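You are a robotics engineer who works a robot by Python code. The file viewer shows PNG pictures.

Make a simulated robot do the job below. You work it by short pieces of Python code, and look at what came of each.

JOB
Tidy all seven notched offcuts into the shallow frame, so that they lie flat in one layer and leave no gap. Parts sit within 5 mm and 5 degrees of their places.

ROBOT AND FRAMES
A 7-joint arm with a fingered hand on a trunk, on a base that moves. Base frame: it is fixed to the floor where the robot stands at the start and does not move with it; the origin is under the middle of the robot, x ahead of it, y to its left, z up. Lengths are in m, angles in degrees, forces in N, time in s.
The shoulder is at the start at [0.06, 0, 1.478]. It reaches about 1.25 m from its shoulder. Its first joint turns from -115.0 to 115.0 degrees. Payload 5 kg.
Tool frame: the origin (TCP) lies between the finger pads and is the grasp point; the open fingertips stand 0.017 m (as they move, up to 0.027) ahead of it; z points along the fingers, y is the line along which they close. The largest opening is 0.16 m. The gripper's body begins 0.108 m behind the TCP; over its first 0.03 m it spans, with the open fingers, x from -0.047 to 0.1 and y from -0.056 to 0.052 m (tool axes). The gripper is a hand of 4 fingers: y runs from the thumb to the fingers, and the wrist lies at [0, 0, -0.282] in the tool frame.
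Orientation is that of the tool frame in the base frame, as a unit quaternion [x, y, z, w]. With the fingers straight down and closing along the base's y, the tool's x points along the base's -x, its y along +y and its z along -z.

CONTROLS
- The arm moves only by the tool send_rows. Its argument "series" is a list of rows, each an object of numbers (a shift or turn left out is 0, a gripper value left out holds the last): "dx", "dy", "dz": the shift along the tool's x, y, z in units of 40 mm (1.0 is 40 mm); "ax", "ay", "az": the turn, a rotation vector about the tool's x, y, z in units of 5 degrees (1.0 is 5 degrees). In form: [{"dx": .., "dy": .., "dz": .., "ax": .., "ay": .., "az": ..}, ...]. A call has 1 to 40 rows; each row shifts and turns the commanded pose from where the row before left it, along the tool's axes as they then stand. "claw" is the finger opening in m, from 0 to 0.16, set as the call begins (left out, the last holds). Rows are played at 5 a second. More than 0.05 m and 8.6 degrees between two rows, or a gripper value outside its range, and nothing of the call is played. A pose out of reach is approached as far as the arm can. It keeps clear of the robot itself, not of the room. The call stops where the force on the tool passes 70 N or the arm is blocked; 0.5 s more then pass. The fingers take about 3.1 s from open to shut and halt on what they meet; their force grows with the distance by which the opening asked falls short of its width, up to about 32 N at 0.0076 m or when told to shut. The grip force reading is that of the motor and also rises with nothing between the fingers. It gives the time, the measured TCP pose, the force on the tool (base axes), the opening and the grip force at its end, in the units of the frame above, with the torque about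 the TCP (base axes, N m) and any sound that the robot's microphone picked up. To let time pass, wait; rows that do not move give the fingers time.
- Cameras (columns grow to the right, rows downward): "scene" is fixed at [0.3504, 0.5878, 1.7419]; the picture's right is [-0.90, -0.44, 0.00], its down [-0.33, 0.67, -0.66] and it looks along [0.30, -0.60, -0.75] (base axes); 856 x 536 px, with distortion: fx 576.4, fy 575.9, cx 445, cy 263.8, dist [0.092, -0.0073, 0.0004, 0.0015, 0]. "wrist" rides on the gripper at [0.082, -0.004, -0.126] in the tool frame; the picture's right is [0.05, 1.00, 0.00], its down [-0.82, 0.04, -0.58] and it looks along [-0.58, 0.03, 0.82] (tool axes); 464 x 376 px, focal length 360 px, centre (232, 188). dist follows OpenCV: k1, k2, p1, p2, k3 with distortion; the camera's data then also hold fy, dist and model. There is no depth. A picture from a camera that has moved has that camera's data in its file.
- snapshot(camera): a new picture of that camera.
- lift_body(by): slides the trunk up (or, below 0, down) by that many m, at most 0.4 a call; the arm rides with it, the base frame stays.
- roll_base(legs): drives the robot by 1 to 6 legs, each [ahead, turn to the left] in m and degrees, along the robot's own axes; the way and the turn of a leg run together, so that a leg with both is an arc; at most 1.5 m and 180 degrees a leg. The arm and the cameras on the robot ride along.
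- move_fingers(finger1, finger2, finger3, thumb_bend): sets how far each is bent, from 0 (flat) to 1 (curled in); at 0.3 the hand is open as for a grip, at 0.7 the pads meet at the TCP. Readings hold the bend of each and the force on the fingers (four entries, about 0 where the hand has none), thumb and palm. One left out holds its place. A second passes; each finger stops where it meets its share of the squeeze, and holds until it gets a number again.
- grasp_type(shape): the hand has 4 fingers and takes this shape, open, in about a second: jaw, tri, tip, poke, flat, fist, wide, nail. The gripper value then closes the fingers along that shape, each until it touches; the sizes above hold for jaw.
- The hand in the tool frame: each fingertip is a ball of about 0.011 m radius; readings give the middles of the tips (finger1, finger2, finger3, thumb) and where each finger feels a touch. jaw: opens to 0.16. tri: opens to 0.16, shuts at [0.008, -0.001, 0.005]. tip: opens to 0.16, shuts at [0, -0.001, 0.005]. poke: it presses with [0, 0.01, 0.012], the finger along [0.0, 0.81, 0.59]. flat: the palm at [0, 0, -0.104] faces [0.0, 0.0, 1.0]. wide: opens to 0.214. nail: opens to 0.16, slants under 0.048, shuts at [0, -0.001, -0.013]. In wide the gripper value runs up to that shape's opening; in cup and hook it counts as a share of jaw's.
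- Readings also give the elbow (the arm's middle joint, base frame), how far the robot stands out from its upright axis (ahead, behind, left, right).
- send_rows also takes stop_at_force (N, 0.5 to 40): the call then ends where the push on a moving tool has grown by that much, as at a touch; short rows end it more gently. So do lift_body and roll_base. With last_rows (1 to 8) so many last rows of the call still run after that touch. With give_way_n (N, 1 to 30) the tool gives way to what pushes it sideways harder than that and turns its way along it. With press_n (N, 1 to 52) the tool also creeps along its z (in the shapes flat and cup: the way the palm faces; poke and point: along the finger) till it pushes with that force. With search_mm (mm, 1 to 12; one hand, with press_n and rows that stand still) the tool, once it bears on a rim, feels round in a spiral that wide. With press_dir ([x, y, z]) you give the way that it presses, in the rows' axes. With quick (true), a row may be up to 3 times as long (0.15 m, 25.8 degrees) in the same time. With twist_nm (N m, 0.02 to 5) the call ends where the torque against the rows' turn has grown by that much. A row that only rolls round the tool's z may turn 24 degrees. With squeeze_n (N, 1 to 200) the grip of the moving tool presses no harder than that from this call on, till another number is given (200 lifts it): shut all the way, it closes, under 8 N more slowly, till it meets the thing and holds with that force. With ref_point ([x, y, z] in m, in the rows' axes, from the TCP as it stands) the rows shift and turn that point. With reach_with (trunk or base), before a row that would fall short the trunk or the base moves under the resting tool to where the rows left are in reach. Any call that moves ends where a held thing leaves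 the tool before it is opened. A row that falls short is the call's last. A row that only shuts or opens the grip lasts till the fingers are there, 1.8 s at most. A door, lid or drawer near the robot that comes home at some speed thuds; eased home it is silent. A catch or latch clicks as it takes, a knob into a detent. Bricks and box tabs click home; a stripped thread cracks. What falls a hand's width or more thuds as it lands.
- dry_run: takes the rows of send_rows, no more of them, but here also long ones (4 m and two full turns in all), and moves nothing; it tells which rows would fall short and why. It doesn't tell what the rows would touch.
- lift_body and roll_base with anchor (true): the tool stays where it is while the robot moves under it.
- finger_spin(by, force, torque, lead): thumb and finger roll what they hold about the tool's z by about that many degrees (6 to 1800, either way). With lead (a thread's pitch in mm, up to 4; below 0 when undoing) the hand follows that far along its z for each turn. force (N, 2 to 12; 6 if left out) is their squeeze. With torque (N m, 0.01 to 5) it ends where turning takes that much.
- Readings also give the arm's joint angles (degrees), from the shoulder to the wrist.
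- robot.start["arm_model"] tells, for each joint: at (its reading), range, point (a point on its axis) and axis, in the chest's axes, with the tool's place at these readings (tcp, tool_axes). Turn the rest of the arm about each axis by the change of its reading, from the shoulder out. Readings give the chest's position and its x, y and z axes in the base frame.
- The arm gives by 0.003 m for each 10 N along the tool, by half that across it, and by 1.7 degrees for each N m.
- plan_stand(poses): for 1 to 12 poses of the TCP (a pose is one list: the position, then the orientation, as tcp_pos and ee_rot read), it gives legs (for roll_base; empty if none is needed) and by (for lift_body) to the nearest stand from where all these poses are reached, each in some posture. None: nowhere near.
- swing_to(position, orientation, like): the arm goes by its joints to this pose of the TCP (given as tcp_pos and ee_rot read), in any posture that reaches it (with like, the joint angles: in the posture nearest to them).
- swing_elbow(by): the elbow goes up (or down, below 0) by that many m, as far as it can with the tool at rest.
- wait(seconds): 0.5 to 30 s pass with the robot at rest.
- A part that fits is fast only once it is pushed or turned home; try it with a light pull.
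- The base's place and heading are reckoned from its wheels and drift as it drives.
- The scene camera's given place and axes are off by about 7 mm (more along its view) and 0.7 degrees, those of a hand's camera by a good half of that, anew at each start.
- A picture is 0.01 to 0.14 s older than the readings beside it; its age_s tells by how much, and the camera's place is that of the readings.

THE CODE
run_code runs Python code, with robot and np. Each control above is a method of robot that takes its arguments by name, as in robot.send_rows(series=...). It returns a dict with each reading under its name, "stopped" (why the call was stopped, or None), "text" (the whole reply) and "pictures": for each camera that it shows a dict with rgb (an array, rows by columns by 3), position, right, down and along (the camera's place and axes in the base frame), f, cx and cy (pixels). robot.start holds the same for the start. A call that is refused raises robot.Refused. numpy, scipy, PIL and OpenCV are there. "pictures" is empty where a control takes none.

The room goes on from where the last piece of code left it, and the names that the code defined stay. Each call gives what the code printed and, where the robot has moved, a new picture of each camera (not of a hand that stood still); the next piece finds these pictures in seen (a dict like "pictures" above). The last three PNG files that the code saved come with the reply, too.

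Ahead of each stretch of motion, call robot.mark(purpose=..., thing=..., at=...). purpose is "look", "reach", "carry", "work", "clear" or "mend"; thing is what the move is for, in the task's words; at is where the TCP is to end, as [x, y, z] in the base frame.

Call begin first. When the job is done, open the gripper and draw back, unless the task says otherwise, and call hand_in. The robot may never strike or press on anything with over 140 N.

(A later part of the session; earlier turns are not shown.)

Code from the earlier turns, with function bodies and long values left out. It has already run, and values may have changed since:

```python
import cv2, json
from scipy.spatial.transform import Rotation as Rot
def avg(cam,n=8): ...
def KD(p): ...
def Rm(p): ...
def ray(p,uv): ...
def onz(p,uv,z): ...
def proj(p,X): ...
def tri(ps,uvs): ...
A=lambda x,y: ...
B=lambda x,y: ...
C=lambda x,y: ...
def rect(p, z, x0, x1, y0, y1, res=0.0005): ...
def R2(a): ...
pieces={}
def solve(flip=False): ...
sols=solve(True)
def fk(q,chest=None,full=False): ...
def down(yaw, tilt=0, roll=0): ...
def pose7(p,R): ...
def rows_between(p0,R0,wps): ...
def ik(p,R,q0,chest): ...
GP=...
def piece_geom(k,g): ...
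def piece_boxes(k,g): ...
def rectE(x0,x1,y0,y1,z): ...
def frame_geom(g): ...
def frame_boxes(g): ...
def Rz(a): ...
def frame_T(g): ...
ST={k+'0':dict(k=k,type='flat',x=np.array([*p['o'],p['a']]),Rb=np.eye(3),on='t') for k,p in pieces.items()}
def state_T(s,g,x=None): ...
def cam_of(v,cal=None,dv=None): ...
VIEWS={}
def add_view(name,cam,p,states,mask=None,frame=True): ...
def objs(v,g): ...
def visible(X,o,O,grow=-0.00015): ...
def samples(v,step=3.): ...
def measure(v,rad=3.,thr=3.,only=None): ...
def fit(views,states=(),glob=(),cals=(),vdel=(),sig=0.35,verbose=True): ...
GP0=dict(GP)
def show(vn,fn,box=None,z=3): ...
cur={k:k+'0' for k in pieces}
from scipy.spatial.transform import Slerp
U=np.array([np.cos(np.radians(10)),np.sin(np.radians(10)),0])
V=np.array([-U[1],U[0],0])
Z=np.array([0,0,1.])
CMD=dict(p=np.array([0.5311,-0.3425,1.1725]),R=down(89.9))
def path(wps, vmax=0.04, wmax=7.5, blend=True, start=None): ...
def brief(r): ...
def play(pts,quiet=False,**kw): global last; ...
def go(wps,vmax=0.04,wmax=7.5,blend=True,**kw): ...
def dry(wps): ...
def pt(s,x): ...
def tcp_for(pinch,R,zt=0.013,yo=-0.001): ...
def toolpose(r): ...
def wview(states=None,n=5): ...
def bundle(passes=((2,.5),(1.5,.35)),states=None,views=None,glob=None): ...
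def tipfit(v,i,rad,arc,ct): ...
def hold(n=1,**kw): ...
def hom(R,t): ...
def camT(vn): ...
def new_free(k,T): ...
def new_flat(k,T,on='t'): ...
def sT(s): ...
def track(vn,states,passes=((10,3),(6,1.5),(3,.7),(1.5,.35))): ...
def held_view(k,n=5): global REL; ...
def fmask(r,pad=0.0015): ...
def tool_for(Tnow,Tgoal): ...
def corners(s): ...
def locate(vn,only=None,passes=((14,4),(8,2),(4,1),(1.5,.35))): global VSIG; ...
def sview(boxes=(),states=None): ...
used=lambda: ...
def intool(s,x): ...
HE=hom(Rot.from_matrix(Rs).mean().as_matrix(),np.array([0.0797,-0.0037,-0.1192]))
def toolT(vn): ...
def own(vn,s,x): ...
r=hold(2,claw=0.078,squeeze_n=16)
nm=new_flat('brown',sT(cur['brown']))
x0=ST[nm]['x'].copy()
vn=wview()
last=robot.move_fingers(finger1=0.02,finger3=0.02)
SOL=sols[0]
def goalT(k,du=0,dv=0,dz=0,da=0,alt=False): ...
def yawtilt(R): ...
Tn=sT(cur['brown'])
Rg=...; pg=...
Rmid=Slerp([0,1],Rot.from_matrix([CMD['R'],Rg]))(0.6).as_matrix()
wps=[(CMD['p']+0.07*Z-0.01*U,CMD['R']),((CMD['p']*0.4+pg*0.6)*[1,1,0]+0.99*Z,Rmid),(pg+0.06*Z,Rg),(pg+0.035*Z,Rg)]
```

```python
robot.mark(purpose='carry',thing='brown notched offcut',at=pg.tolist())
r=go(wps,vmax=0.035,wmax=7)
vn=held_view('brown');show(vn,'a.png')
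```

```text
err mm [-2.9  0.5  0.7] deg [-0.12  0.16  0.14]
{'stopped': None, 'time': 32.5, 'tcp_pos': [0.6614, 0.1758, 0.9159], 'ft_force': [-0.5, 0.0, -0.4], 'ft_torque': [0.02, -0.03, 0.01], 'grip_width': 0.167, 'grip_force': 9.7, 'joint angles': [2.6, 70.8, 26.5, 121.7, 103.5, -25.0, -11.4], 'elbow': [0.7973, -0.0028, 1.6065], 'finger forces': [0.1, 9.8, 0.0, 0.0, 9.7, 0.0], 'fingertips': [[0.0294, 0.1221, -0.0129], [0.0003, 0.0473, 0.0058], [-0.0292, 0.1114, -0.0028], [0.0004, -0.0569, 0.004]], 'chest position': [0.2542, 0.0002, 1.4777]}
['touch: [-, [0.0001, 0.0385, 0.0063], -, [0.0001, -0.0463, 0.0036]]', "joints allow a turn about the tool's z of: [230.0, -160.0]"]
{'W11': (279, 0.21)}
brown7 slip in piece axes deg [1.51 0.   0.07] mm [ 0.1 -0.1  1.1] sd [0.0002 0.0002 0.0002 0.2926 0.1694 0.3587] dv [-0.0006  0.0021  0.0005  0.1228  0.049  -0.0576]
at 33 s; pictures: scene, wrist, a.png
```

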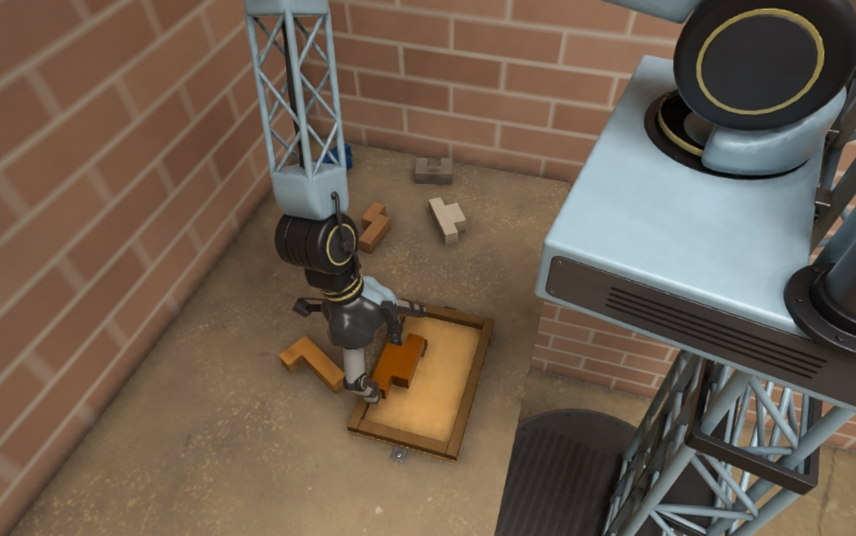

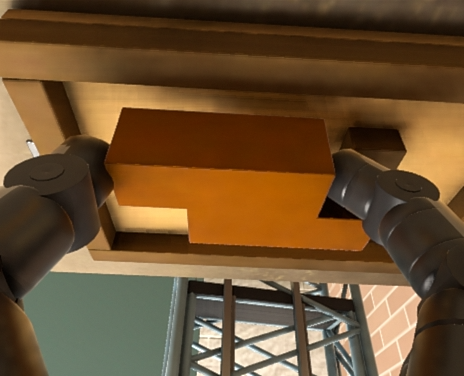

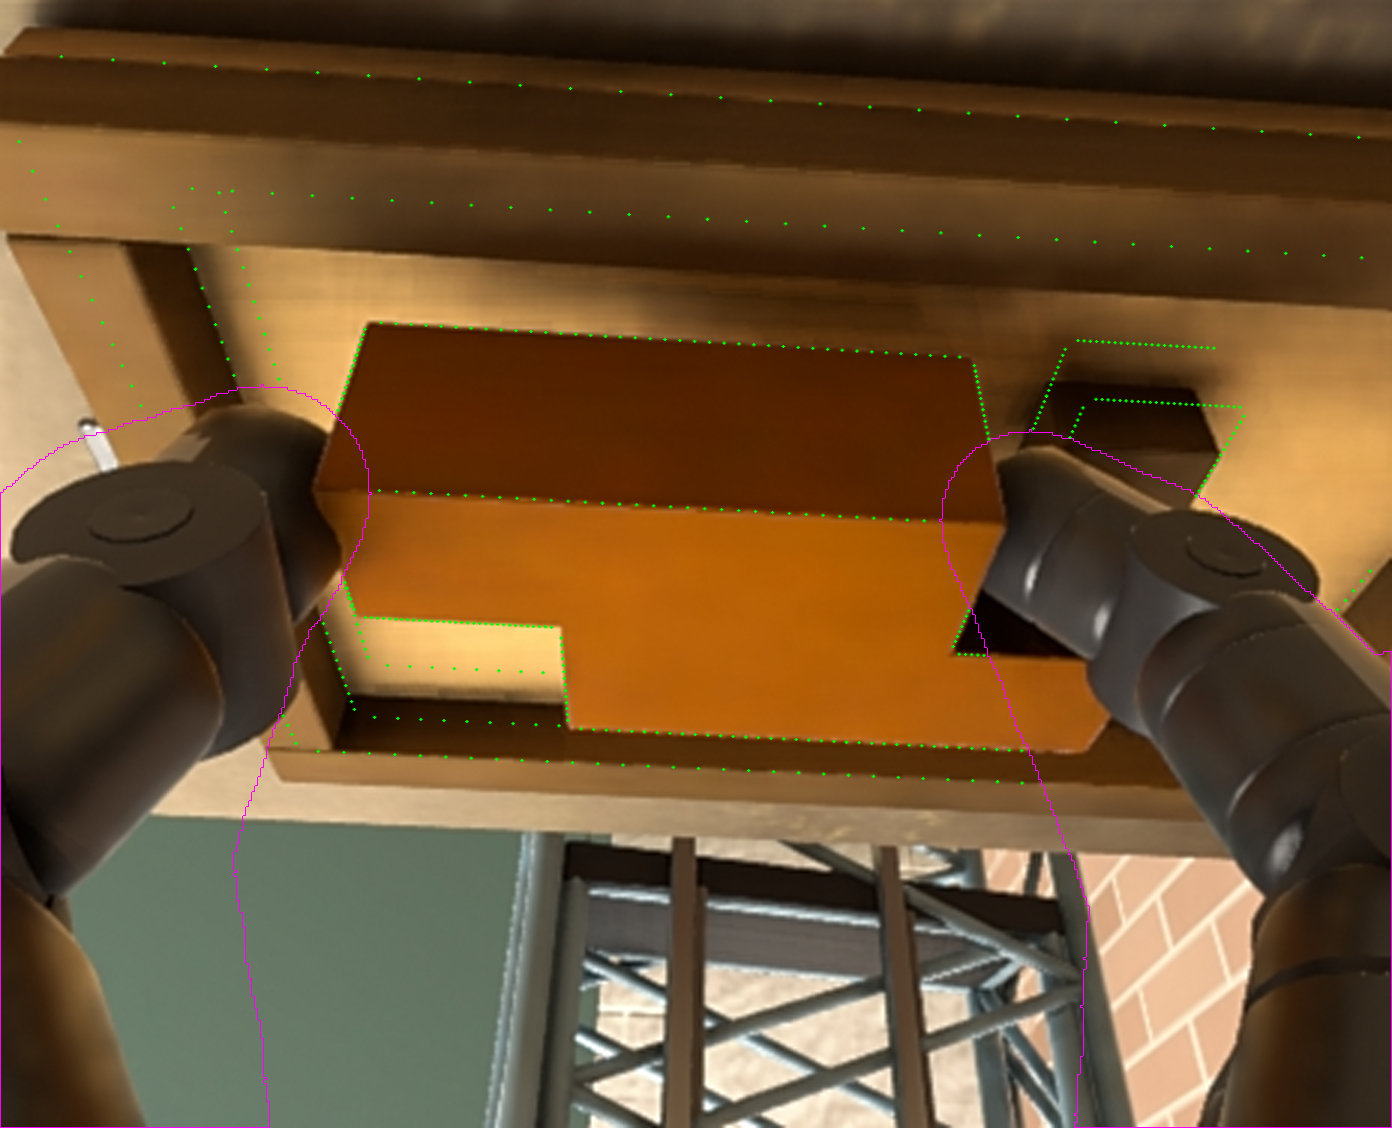

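```python
VIEWS[vn]['d'][:]=0
Wc=cam_of(VIEWS[vn]);Sc=cam_of(VIEWS['S0']);w3=lambda x,y:np.array([x/3-.5,y/3-.5])
Rf,tf=frame_T(GP);c=GP['c'];W_=GP['fW']/2;L_=GP['fL']/2;w=GP['pw']/2
dd=[]
for X,u in [([-W_,L_,GP['zr']],w3(333,750)),([W_,L_,GP['zr']],w3(122,240)),([c+w,-1.5*c-w,GP['ph']],w3(1218,453)),([c+w,-1.5*c-w,GP['zf']],w3(1195,388))]:
    X=Rf@X+tf;Y,e=tri([Sc,Wc],[proj(Sc,X)[0],u]);print(Y-X,np.round(e,1).tolist());dd.append(Y-X)
d=np.mean(dd,0);GP['fx']+=d[0];GP['fy']+=d[1]
for k in ('zf','zr','ph'): GP[k]+=d[2];GP0[k]=GP[k]
def frame_geom(g):
    W=g['fW']/2;L=g['fL']/2;r=g['rw'];c=g['c'];w=g['pw']/2
    vert=np.array([[[x,y,g['zf']],[x,y,g['zr']]] for x in (-W,W) for y in (-L,L)]+[[[c+x,-1.5*c+y,g['zf']],[c+x,-1.5*c+y,g['ph']]] for x in (-w,w) for y in (-w,w)])
    return np.concatenate([rectE(-W,W,-L,L,g['zr']),rectE(-W,W,-L,L,g['zf']),rectE(-W-r,W+r,-L-r,L+r,g['zr']),rectE(c-w,c+w,-1.5*c-w,-1.5*c+w,g['ph']),rectE(c-w,c+w,-1.5*c-w,-1.5*c+w,g['zf']),vert,rectE(-W-r,W+r,-L-r,L+r,g['zf'])])
FG=['fx','fy','fa','fW','fL','rw','zf','zr','pw','ph']
for rad,sg in [(7,2),(4,1),(2,.5)]:
    for v in ('S0','S9'): measure(VIEWS[v],min(rad,3))
    measure(VIEWS[vn],rad)
    fit(['S0','S9',vn],[cur['brown']],FG,[],[vn],sig=sg)
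sd=bundle(((1.5,.35),))
for k,v in VIEWS.items(): print(k,v['d'])
show(vn,'a.png')
```

```text
[-0.0012  0.0033  0.0068] [[-0.2, 0.2], [0.5, 0.3]]
[-0.0024  0.0032  0.0073] [[-0.3, 0.1], [1.1, 0.8]]
[-0.0026  0.0045  0.0063] [[-0.1, 0.4], [1.3, 0.5]]
[-0.0023  0.004   0.0057] [[-0.1, 0.4], [1.3, 0.5]]
{'S0': (610, 0.15), 'S9': (565, 0.16), 'W11': (396, 0.25)}
{'S0': (629, 0.15), 'S9': (593, 0.16), 'W11': (434, 0.24)}
{'S0': (635, 0.14), 'S9': (596, 0.15), 'W11': (436, 0.21)}
{'S0': (664, 0.13), 'W0': (268, 0.17), 'W1': (383, 0.14), 'W2': (504, 0.18), 'W3': (329, 0.22), 'W4': (288, 0.2), 'W5': (346, 0.15), 'W6': (262, 0.13), 'W7': (297, 0.14), 'W8': (374, 0.16), 'S9': (630, 0.13), 'W10': (294, 0.14), 'W11': (435, 0.21)}
{'c': (0.029, 0.0), 'ins': (0.0007, 0.0), 'h': (0.0313, 0.0001), 'zt': (0.8497, 0.0003), 'fx': (0.6088, 0.0005), 'fy': (0.1303, 0.0005), 'fa': (10.3028, 0.0696), 'fW': (0.1466, 0.0003), 'fL': (0.2337, 0.0005), 'rw': (0.0177, 0.0001), 'zf': (0.0093, 0.0008), 'zr': (0.0261, 0.0008), 'pw': (0.0272, 0.0002), 'ph': (0.0263, 0.0008)}
{'scene': array([ 0.0058, -0.0019, -0.0016,  0.3028,  0.0247, -0.0344]), 'wrist': array([ 0.0008, -0.002 ,  0.0068,  0.0721, -0.2035, -0.0431])} [0.0004 0.0003 0.0004 0.0361 0.0465 0.045 ]
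S0 [0. 0. 0. 0. 0. 0.]
W0 [-0.0005  0.0006  0.0004  0.0347  0.1182 -0.0132]
W1 [ 0.0001 -0.0004 -0.0006  0.0058 -0.0155  0.0214]
W2 [ 0.0003  0.0006  0.     -0.029  -0.0273 -0.026 ]
W3 [-0.0001 -0.0004  0.0008 -0.0107 -0.0236 -0.0004]
W4 [-0.0001 -0.0003  0.0005 -0.0399 -0.0345  0.0115]
W5 [-0.0011 -0.0002 -0.0003  0.0084  0.0256  0.0008]
W6 [-0.0002  0.     -0.0004  0.0141  0.025   0.0017]
W7 [ 0.0002  0.0005  0.0002 -0.0048 -0.0143  0.008 ]
W8 [ 0.0004 -0.0007 -0.0005 -0.0217 -0.0325  0.0071]
S9 [0. 0. 0. 0. 0. 0.]
W10 [ 0.0007  0.0002 -0.      0.0437 -0.0567  0.0228]
W11 [ 0.0003  0.0001  0.      0.0022  0.0275 -0.0357]
at 33 s; pictures: a.png
```

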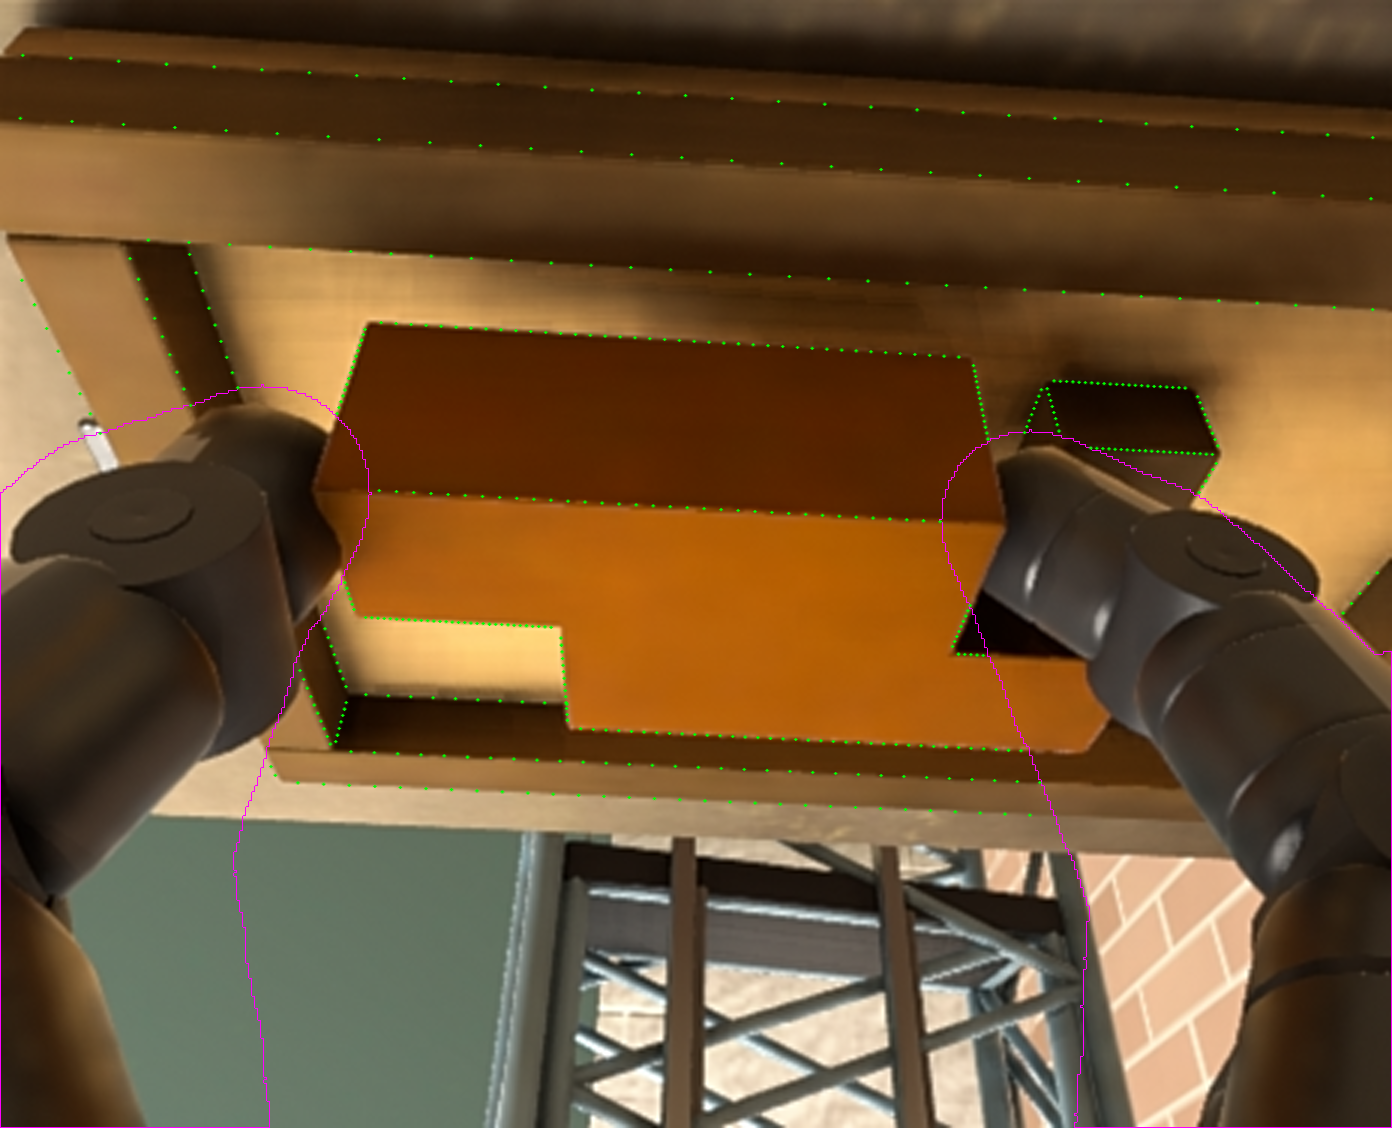

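```python
_fg=frame_geom
def frame_geom(g):
    W=g['fW']/2;L=g['fL']/2;r=g['rw']
    return np.concatenate([_fg(g),rectE(-W-r,W+r,-L-r,L+r,0.0002)])
def handmask(vn,pad=0.004):
    v=VIEWS[vn];T=toolT(vn);S=cam_of(VIEWS['S0']);m=np.zeros((536,856),np.uint8);r=v['r']
    def cap(a,b,ra,rb):
        for s in np.linspace(0,1,15):
            X=a*(1-s)+b*s;d=(X-S['position'])@S['along']
            if d>.05: cv2.circle(m,tuple(np.round(proj(S,X)[0]).astype(int).tolist()),int((ra*(1-s)+rb*s+pad)*590/d+.5),1,-1)
    w=lambda x:T[:3,:3]@np.array(x)+T[:3,3]
    for i,t in enumerate(np.array(r['fingertips'])):
        sg=-1 if i==3 else 1
        ch=[t,t+[0,sg*0.007,-0.024],[t[0],sg*(0.03+0.6*abs(t[1])),-0.058],[t[0],sg*0.04,-0.11]];rad=[.012,.015,.016,.016]
        for k in range(3):cap(w(ch[k]),w(ch[k+1]),rad[k],rad[k+1])
    cap(w([0,0,-.135]),w([0,0,-.28]),.06,.06);cap(w([0,0,-.13]),w([.09,0,-.13]),.015,.022)
    e=np.array(r['elbow']);cap(w([0,0,-.28]),e,.06,.09);cap(e,np.array([.313,0,1.478]),.09,.09)
    return m>0
def sview2(vn):
    sn=sview();VIEWS[sn]['mask']=handmask(vn);return sn
def err(k,s=None,**kw):
    s=s or cur[k];piv=np.r_[(np.mean(pieces[k]['cells'],0)+.5)*GP['c'],0,1];F=np.linalg.inv(hom(*frame_T(GP)));A=F@sT(s);B=F@goalT(k,**kw)
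    d=(A@piv-B@piv)[:3]*1000;a=np.degrees(Rot.from_matrix(A[:3,:3]@B[:3,:3].T).as_rotvec());print(k,'off u,v,z mm',d.round(2),'rot',a.round(2));return d,a
err('brown',alt=True)
sn=sview2(vn);measure(VIEWS[sn],2)
sd=bundle(((2,.5),(1.5,.35)))
err('brown',alt=True);print(sd[cur['brown']])
show(sn,'a.png',(330,280,510,480),6);show(vn,'b.png')
```

```text
brown off u,v,z mm [-2.29 -6.42 27.9 ] rot [-0.18 -1.51 -0.18]
{'S0': (628, 0.11), 'W0': (265, 0.17), 'W1': (390, 0.15), 'W2': (504, 0.19), 'W3': (329, 0.23), 'W4': (286, 0.22), 'W5': (344, 0.16), 'W6': (261, 0.13), 'W7': (294, 0.14), 'W8': (374, 0.16), 'S9': (591, 0.12), 'W10': (293, 0.14), 'W11': (468, 0.2), 'S12': (407, 0.1)}
{'S0': (628, 0.1), 'W0': (268, 0.16), 'W1': (384, 0.14), 'W2': (505, 0.18), 'W3': (329, 0.22), 'W4': (286, 0.19), 'W5': (347, 0.16), 'W6': (262, 0.13), 'W7': (297, 0.14), 'W8': (374, 0.15), 'S9': (593, 0.11), 'W10': (294, 0.15), 'W11': (463, 0.19), 'S12': (404, 0.09)}
{'c': (0.029, 0.0), 'ins': (0.0007, 0.0), 'h': (0.0312, 0.0001), 'zt': (0.8497, 0.0003), 'fx': (0.6088, 0.0005), 'fy': (0.1302, 0.0004), 'fa': (10.2891, 0.0653), 'fW': (0.1467, 0.0002), 'fL': (0.234, 0.0003), 'rw': (0.0178, 0.0001), 'zf': (0.0089, 0.0002), 'zr': (0.0257, 0.0002), 'pw': (0.0272, 0.0002), 'ph': (0.0259, 0.0003)}
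{'scene': array([ 0.0059, -0.001 , -0.0014,  0.2627,  0.0267, -0.0362]), 'wrist': array([ 0.0007, -0.002 ,  0.0068,  0.0711, -0.2057, -0.0477])} [0.0004 0.0003 0.0004 0.0359 0.0461 0.0445]
brown off u,v,z mm [-1.88 -6.46 28.34] rot [-0.21 -1.63 -0.17]
[0.0005 0.0005 0.0004 0.2179 0.1548 0.2599]
at 33 s; pictures: a.png, b.png
```

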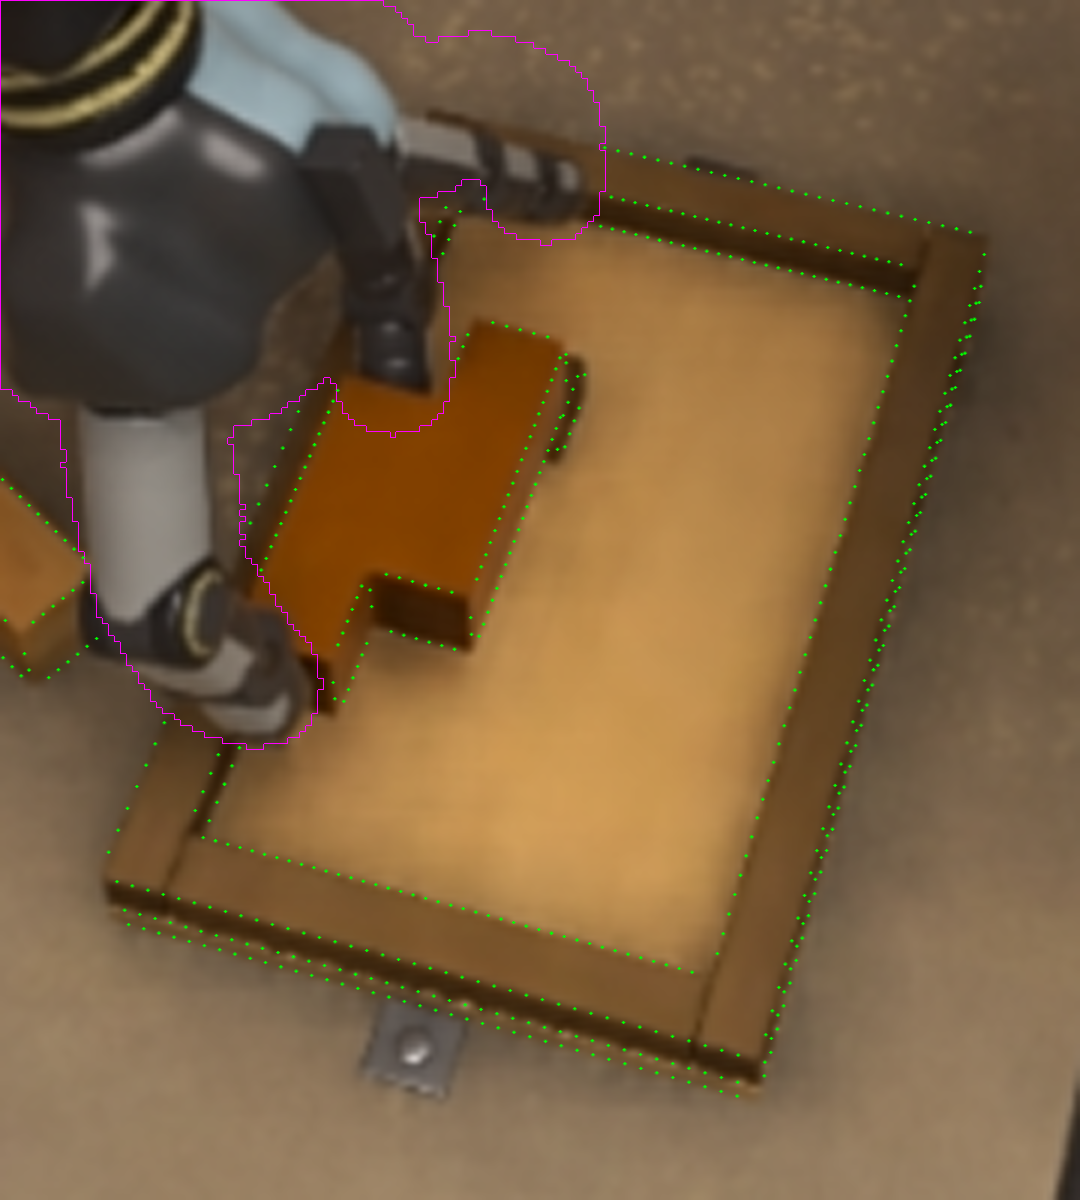

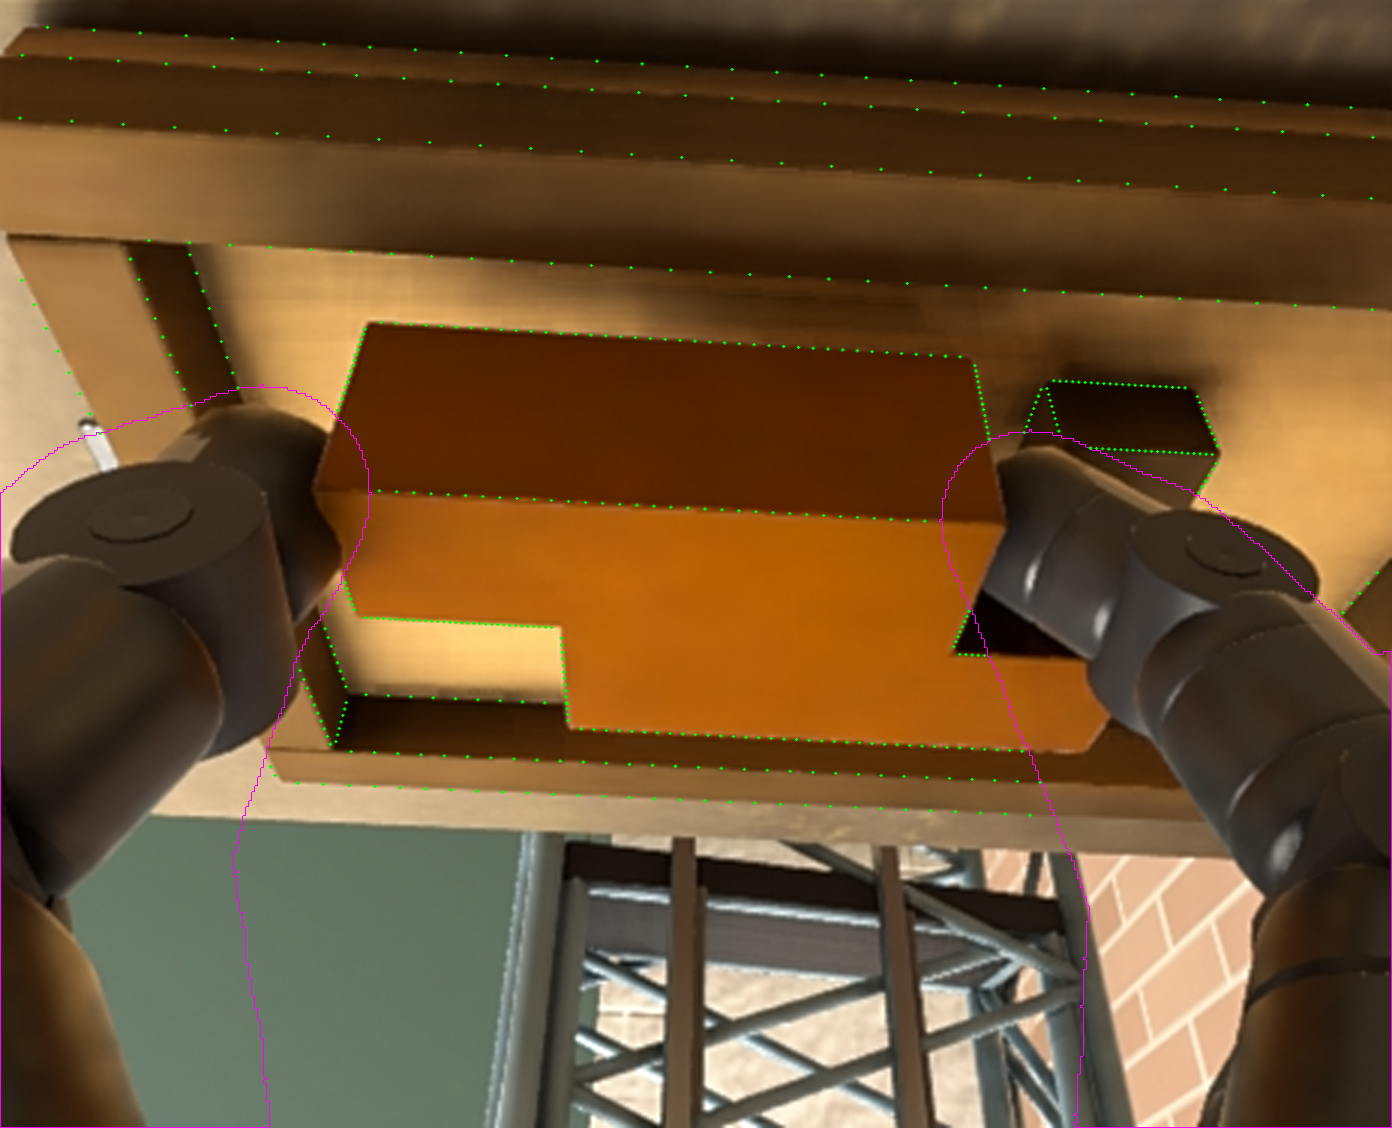

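```python
REL=np.linalg.inv(camT(vn))@sT(cur['brown'])
pg,Rg=tool_for(sT(cur['brown']),goalT('brown',alt=True))
r=play([(pg+0.024*Z,Rg),(pg+0.021*Z,Rg),(pg+0.016*Z,Rg),(pg+0.011*Z,Rg),(pg+0.006*Z,Rg),(pg+0.003*Z,Rg)],stop_at_force=4)
def both(k):
    global REL
    vn=held_view(k);sn=sview2(vn)
    for rad,sg in [(2,.5),(1.5,.35)]:
        measure(VIEWS[vn],rad);measure(VIEWS[sn],rad);fit([vn,sn],[cur[k]],vdel=[vn],sig=sg,verbose=rad<2)
    REL=np.linalg.inv(camT(vn))@sT(cur[k]);show(vn,'a.png');show(sn,'b.png',(330,280,510,480),5);return vn,sn
vn,sn=both('brown');err('brown',alt=True)
```

```text
err mm [-2.2  0.5  1.1] deg [ 0.17  0.06 -0.07]
{'stopped': None, 'time': 34.2, 'tcp_pos': [0.6631, 0.1825, 0.8904], 'ft_force': [-0.7, -0.2, -0.8], 'ft_torque': [0.01, -0.04, -0.01], 'grip_width': 0.167, 'grip_force': 10.1, 'joint angles': [3.0, 74.6, 27.1, 118.2, 105.3, -26.4, -14.5], 'elbow': [0.8058, -0.0033, 1.5731], 'finger forces': [0.0, 9.8, 0.0, 0.1, 9.8, 0.1], 'fingertips': [[0.0294, 0.1221, -0.0129], [0.0003, 0.0473, 0.0058], [-0.0292, 0.1114, -0.0028], [0.0004, -0.0569, 0.004]], 'chest position': [0.2543, 0.0004, 1.4777]}
['touch: [-, [-0.0004, 0.0387, 0.0063], -, [0.0001, -0.0469, 0.0042]]', "joints allow a turn about the tool's z of: [230.0, -160.0]"]
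{'W13': (359, 0.17)}
brown8 slip in piece axes deg [ 0.41 -0.24  0.3 ] mm [ 0.  -0.   0.2] sd [0.0003 0.0002 0.0003 0.3521 0.1785 0.5154] dv [-0.0003  0.0008 -0.0002 -0.0104  0.0453 -0.0409]
{'W13': (356, 0.17), 'S14': (405, 0.1)}
brown off u,v,z mm [0.54 0.16 2.84] rot [ 0.3  -0.61 -0.27]
at 34 s; pictures: scene, wrist, a.png, b.png
```

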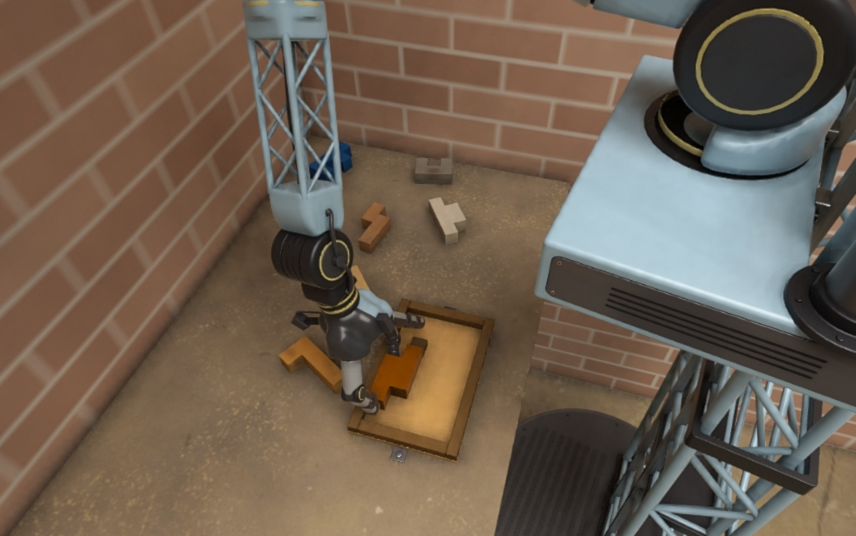

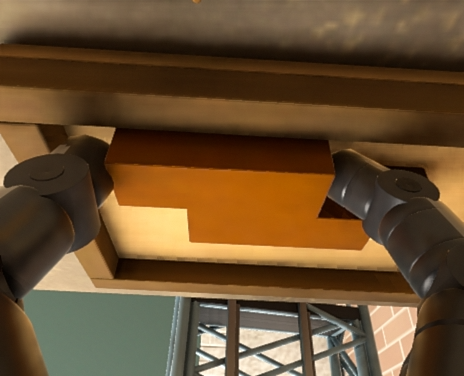

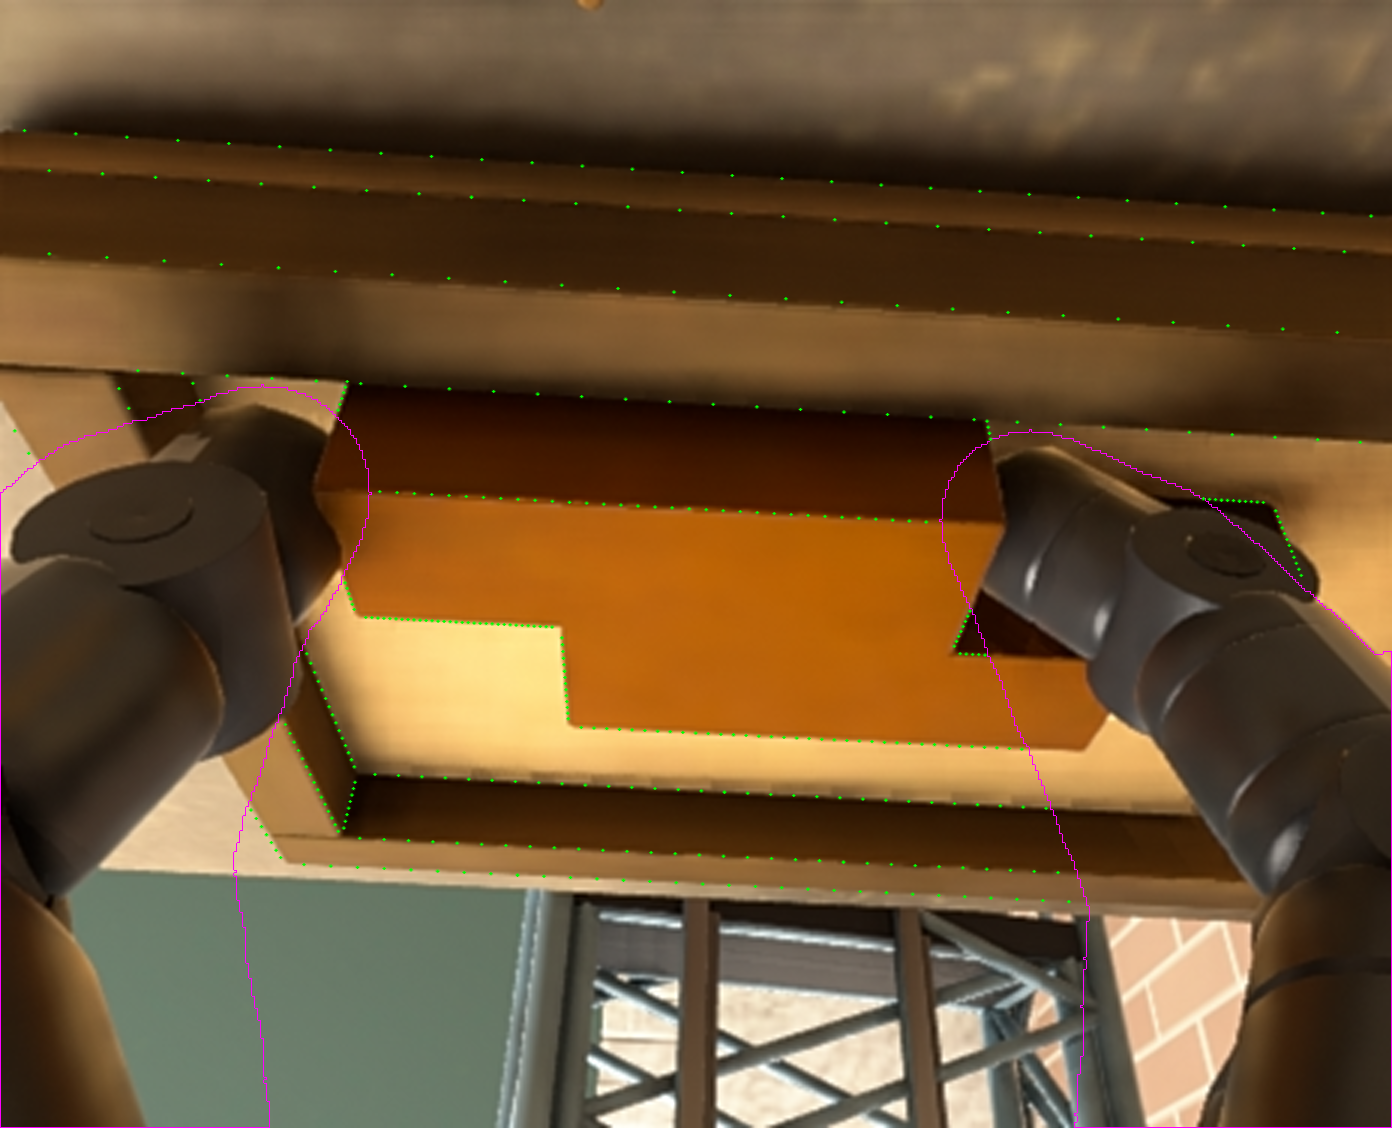

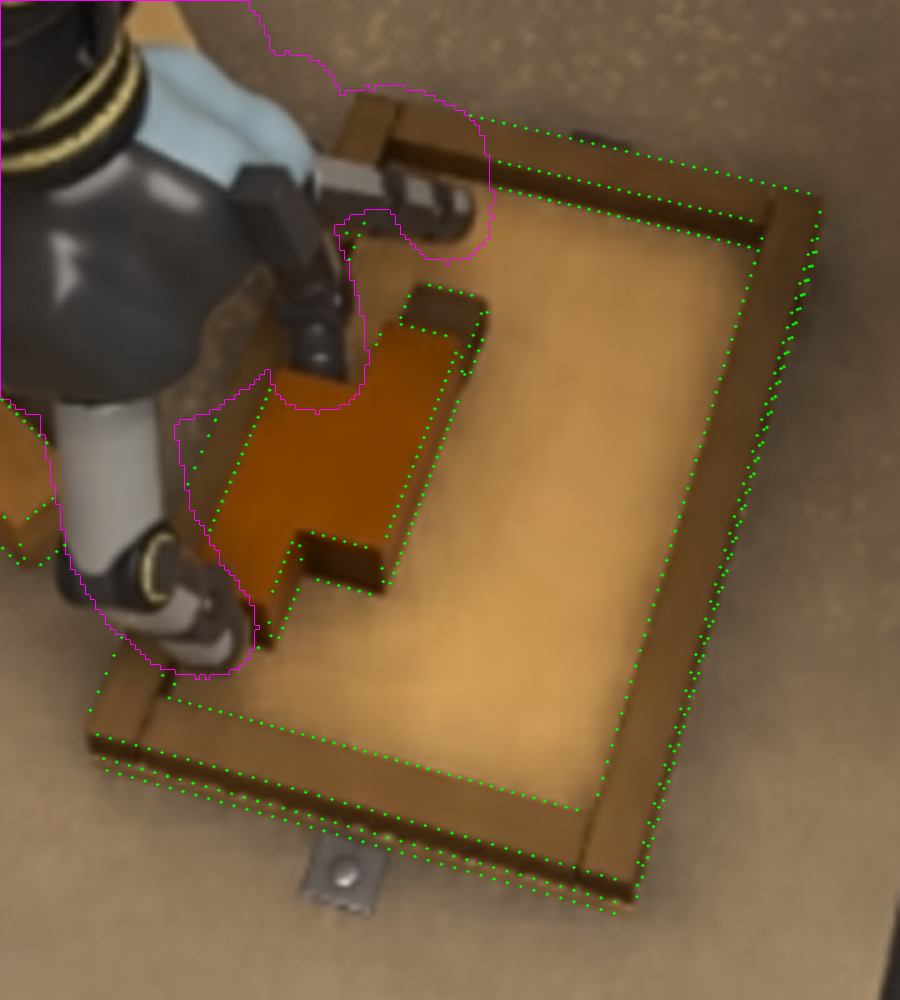

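```python
pg,Rg=tool_for(sT(cur['brown']),goalT('brown',alt=True,du=0.0003,dz=-0.0001))
r=play([(pg,Rg)]*3)
robot.mark(purpose='clear',thing='brown notched offcut',at=(pg+0.07*Z).tolist())
r=hold(1,claw=0.10)
def placed(k,**kw):
    nm=new_flat(k,sT(cur[k]),'f');vn=wview();track(vn,[nm]);sn=sview2(vn)
    for rad,sg in [(2,.5),(1.5,.35)]:
        measure(VIEWS[vn],rad);measure(VIEWS[sn],rad);fit([vn,sn],[nm],vdel=[vn],sig=sg,verbose=rad<2)
    err(k,**kw);show(vn,'a.png');return vn,sn
vn,sn=placed('brown',alt=True)
```

```text
err mm [-0.   0.4  0.8] deg [0.23 0.17 0.05]
{'stopped': None, 'time': 34.9, 'tcp_pos': [0.6651, 0.1824, 0.8869], 'ft_force': [-0.2, 0.0, 0.3], 'ft_torque': [-0.03, -0.02, -0.02], 'grip_width': 0.167, 'grip_force': 9.2, 'joint angles': [3.4, 75.4, 27.6, 117.3, 106.5, -27.8, -16.2], 'elbow': [0.8063, -0.0054, 1.566], 'finger forces': [0.0, 9.8, 0.0, 0.1, 9.8, 0.1], 'fingertips': [[0.0294, 0.1221, -0.0129], [0.0003, 0.0473, 0.0058], [-0.0292, 0.1114, -0.0028], [0.0004, -0.0569, 0.004]], 'chest position': [0.2542, 0.0003, 1.4778]}
['mean force: [-0.3, -0.24, -0.21]', 'touch: [-, [-0.0003, 0.0392, 0.0059], -, [-0.0004, -0.0464, 0.0037]]', "joints allow a turn about the tool's z of: [230.0, -160.0]"]
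err mm [-0.1  0.4  1.1] deg [0.23 0.17 0.05]
{'stopped': None, 'time': 36.6, 'tcp_pos': [0.665, 0.1824, 0.8872], 'ft_force': [-0.5, -0.3, -0.7], 'ft_torque': [-0.01, -0.01, 0.04], 'grip_width': 0.1014, 'grip_force': 0.1, 'joint angles': [3.4, 75.3, 27.7, 117.4, 106.5, -27.8, -16.3], 'elbow': [0.8063, -0.0054, 1.566], 'finger forces': [0.1, 0.0, 0.1, 0.0, 0.1, 0.0], 'fingertips': [[0.0301, 0.1227, -0.0126], [-0.0004, 0.0604, 0.0052], [-0.0296, 0.1222, -0.0138], [-0.0005, -0.0638, 0.0046]], 'chest position': [0.2542, 0.0003, 1.4777]}
['mean force: [0.03, 0.08, 0.05]', "joints allow a turn about the tool's z of: [230.0, -160.0]"]
{'W15': (421, 0.19)}
{'W15': (419, 0.21), 'S16': (405, 0.12)}
brown off u,v,z mm [ 0.66 -0.39 -0.  ] rot [0.   0.   0.08]
at 37 s; pictures: scene, wrist, a.png
```

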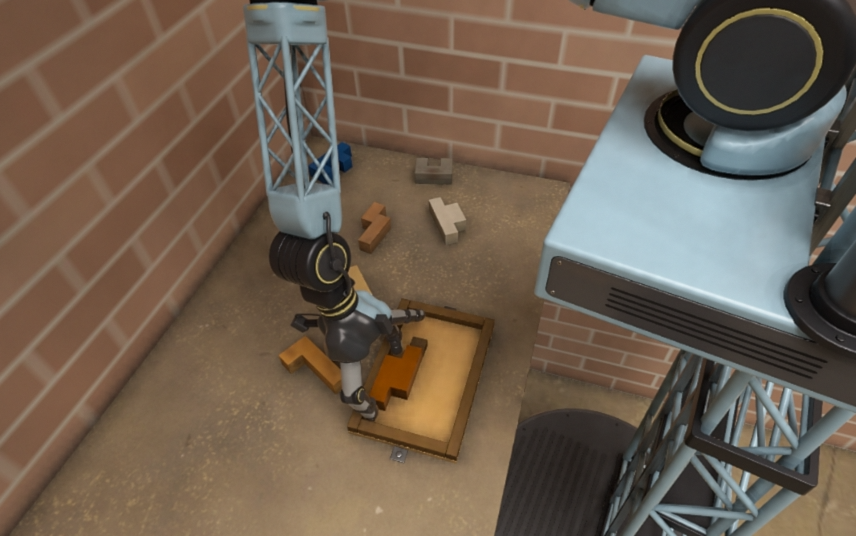

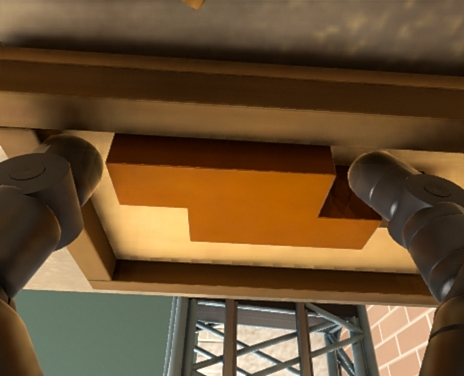

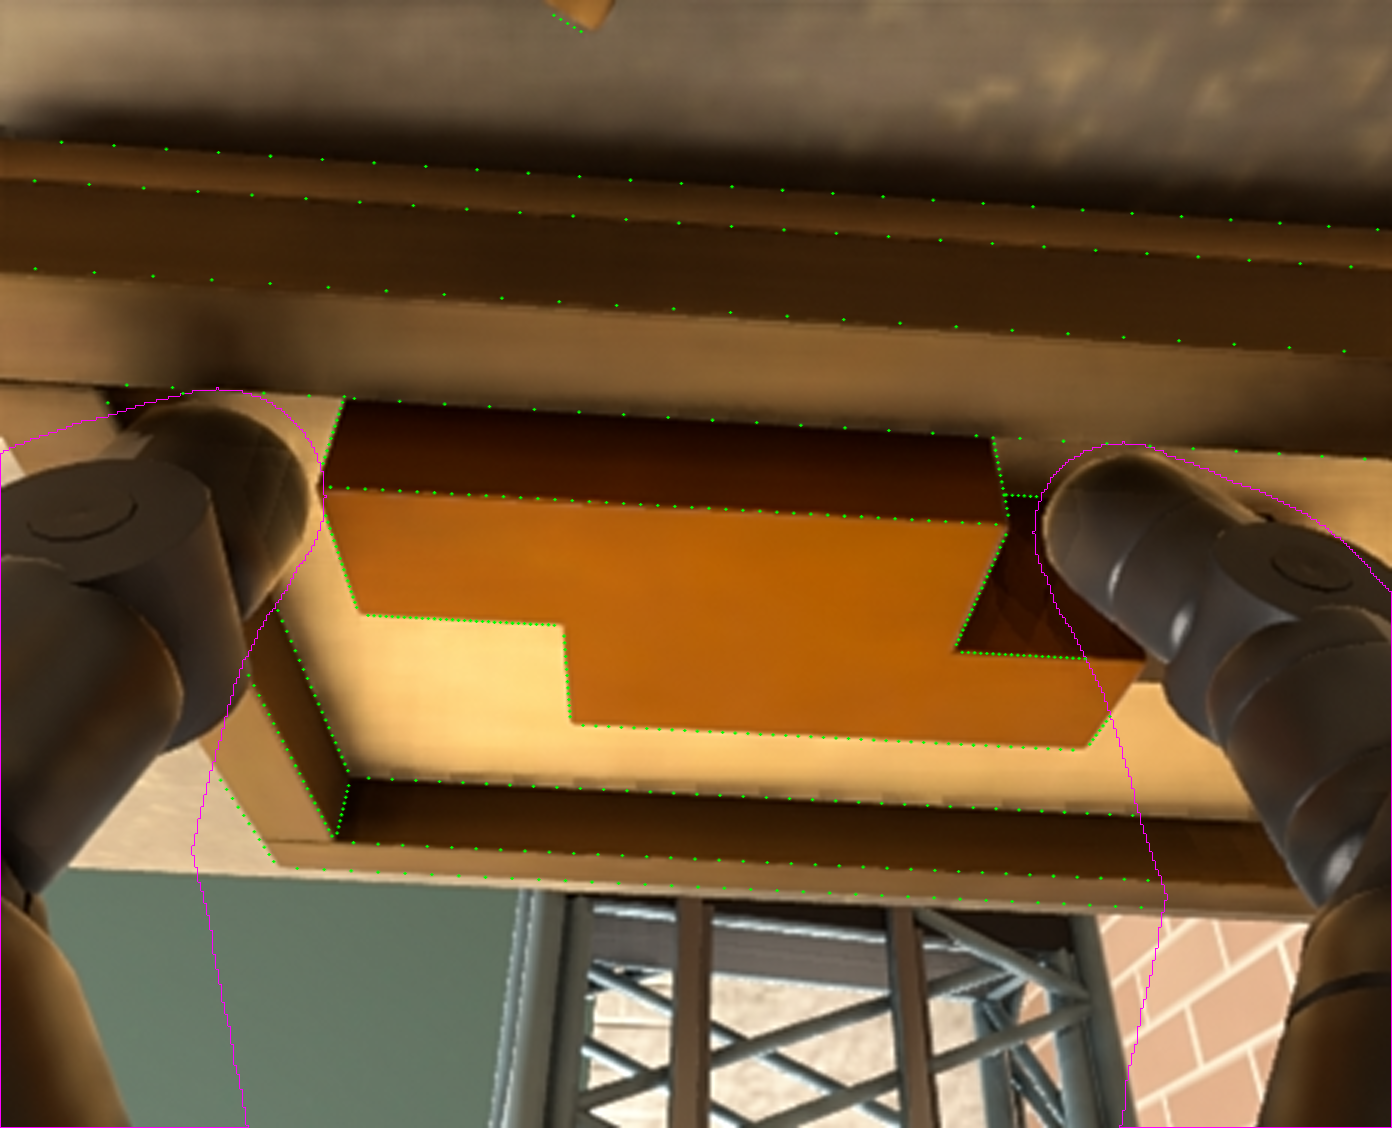

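```python
r=go([(CMD['p']+0.065*Z,(-76,-10))],vmax=0.025,quiet=True) if False else None
r=play([(CMD['p']+d*Z,CMD['R']) for d in (0.008,0.025,0.05,0.07)],quiet=True)
c=GP['c'];h=GP['h'];s=cur['white'];ya=ST[s]['x'][2]-90
gw=tcp_for(pt(s,[2.6*c,c,h/2-0.0075]),down(ya),zt=0.005,yo=-0.002)
robot.mark(purpose='reach',thing='white notched offcut',at=gw.tolist())
last=robot.grasp_type(shape='jaw')
r=go([(gw+0.09*Z+0.06*V,(ya-15,0)),(gw+0.035*Z,(ya,0))],claw=0.078)
def look(k):
    s=cur[k];x0=ST[s]['x'].copy();vn=wview();locate(vn,passes=((6,2),(3,1)));d0=VIEWS[vn]['d'].copy();sd=track(vn,[s],((3,.7),(1.5,.35)))
    print('piece moved',ST[s]['x']-x0,'dv',VIEWS[vn]['d'],'tool-cmd',((toolT(vn)[:3,3]-CMD['p'])*1000).round(1));show(vn,'a.png');return vn
vn=look('white')
```

```text
err mm [-1.7  0.6  0.3] deg [-0.02  0.26  0.38]
{'stopped': None, 'time': 42.9, 'tcp_pos': [0.7273, -0.2145, 0.9137], 'ft_force': [-0.8, 0.6, -0.3], 'ft_torque': [-0.02, -0.03, 0.0], 'grip_width': 0.077, 'grip_force': 0.0, 'joint angles': [31.3, 64.1, 3.9, 121.4, 34.6, -6.4, -109.5], 'elbow': [0.7143, -0.241, 1.6604], 'finger forces': [0.1, 0.0, 0.0, 0.1, 0.0, 0.1], 'fingertips': [[0.0304, 0.0489, 0.0056], [0.0003, 0.0491, 0.0069], [-0.0306, 0.0505, 0.0063], [-0.0002, -0.0509, 0.0041]], 'chest position': [0.2543, 0.0003, 1.4773]}
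["joints allow a turn about the tool's z of: [350.0, -210.0]"]
{'W17': (349, 0.14)}
piece moved [ 0.0004 -0.0002  0.05  ] dv [-0.0007 -0.     -0.0001 -0.0695  0.0466 -0.0392] tool-cmd [-0.8 -1.  -0.1]
at 43 s; pictures: scene, wrist, a.png
```

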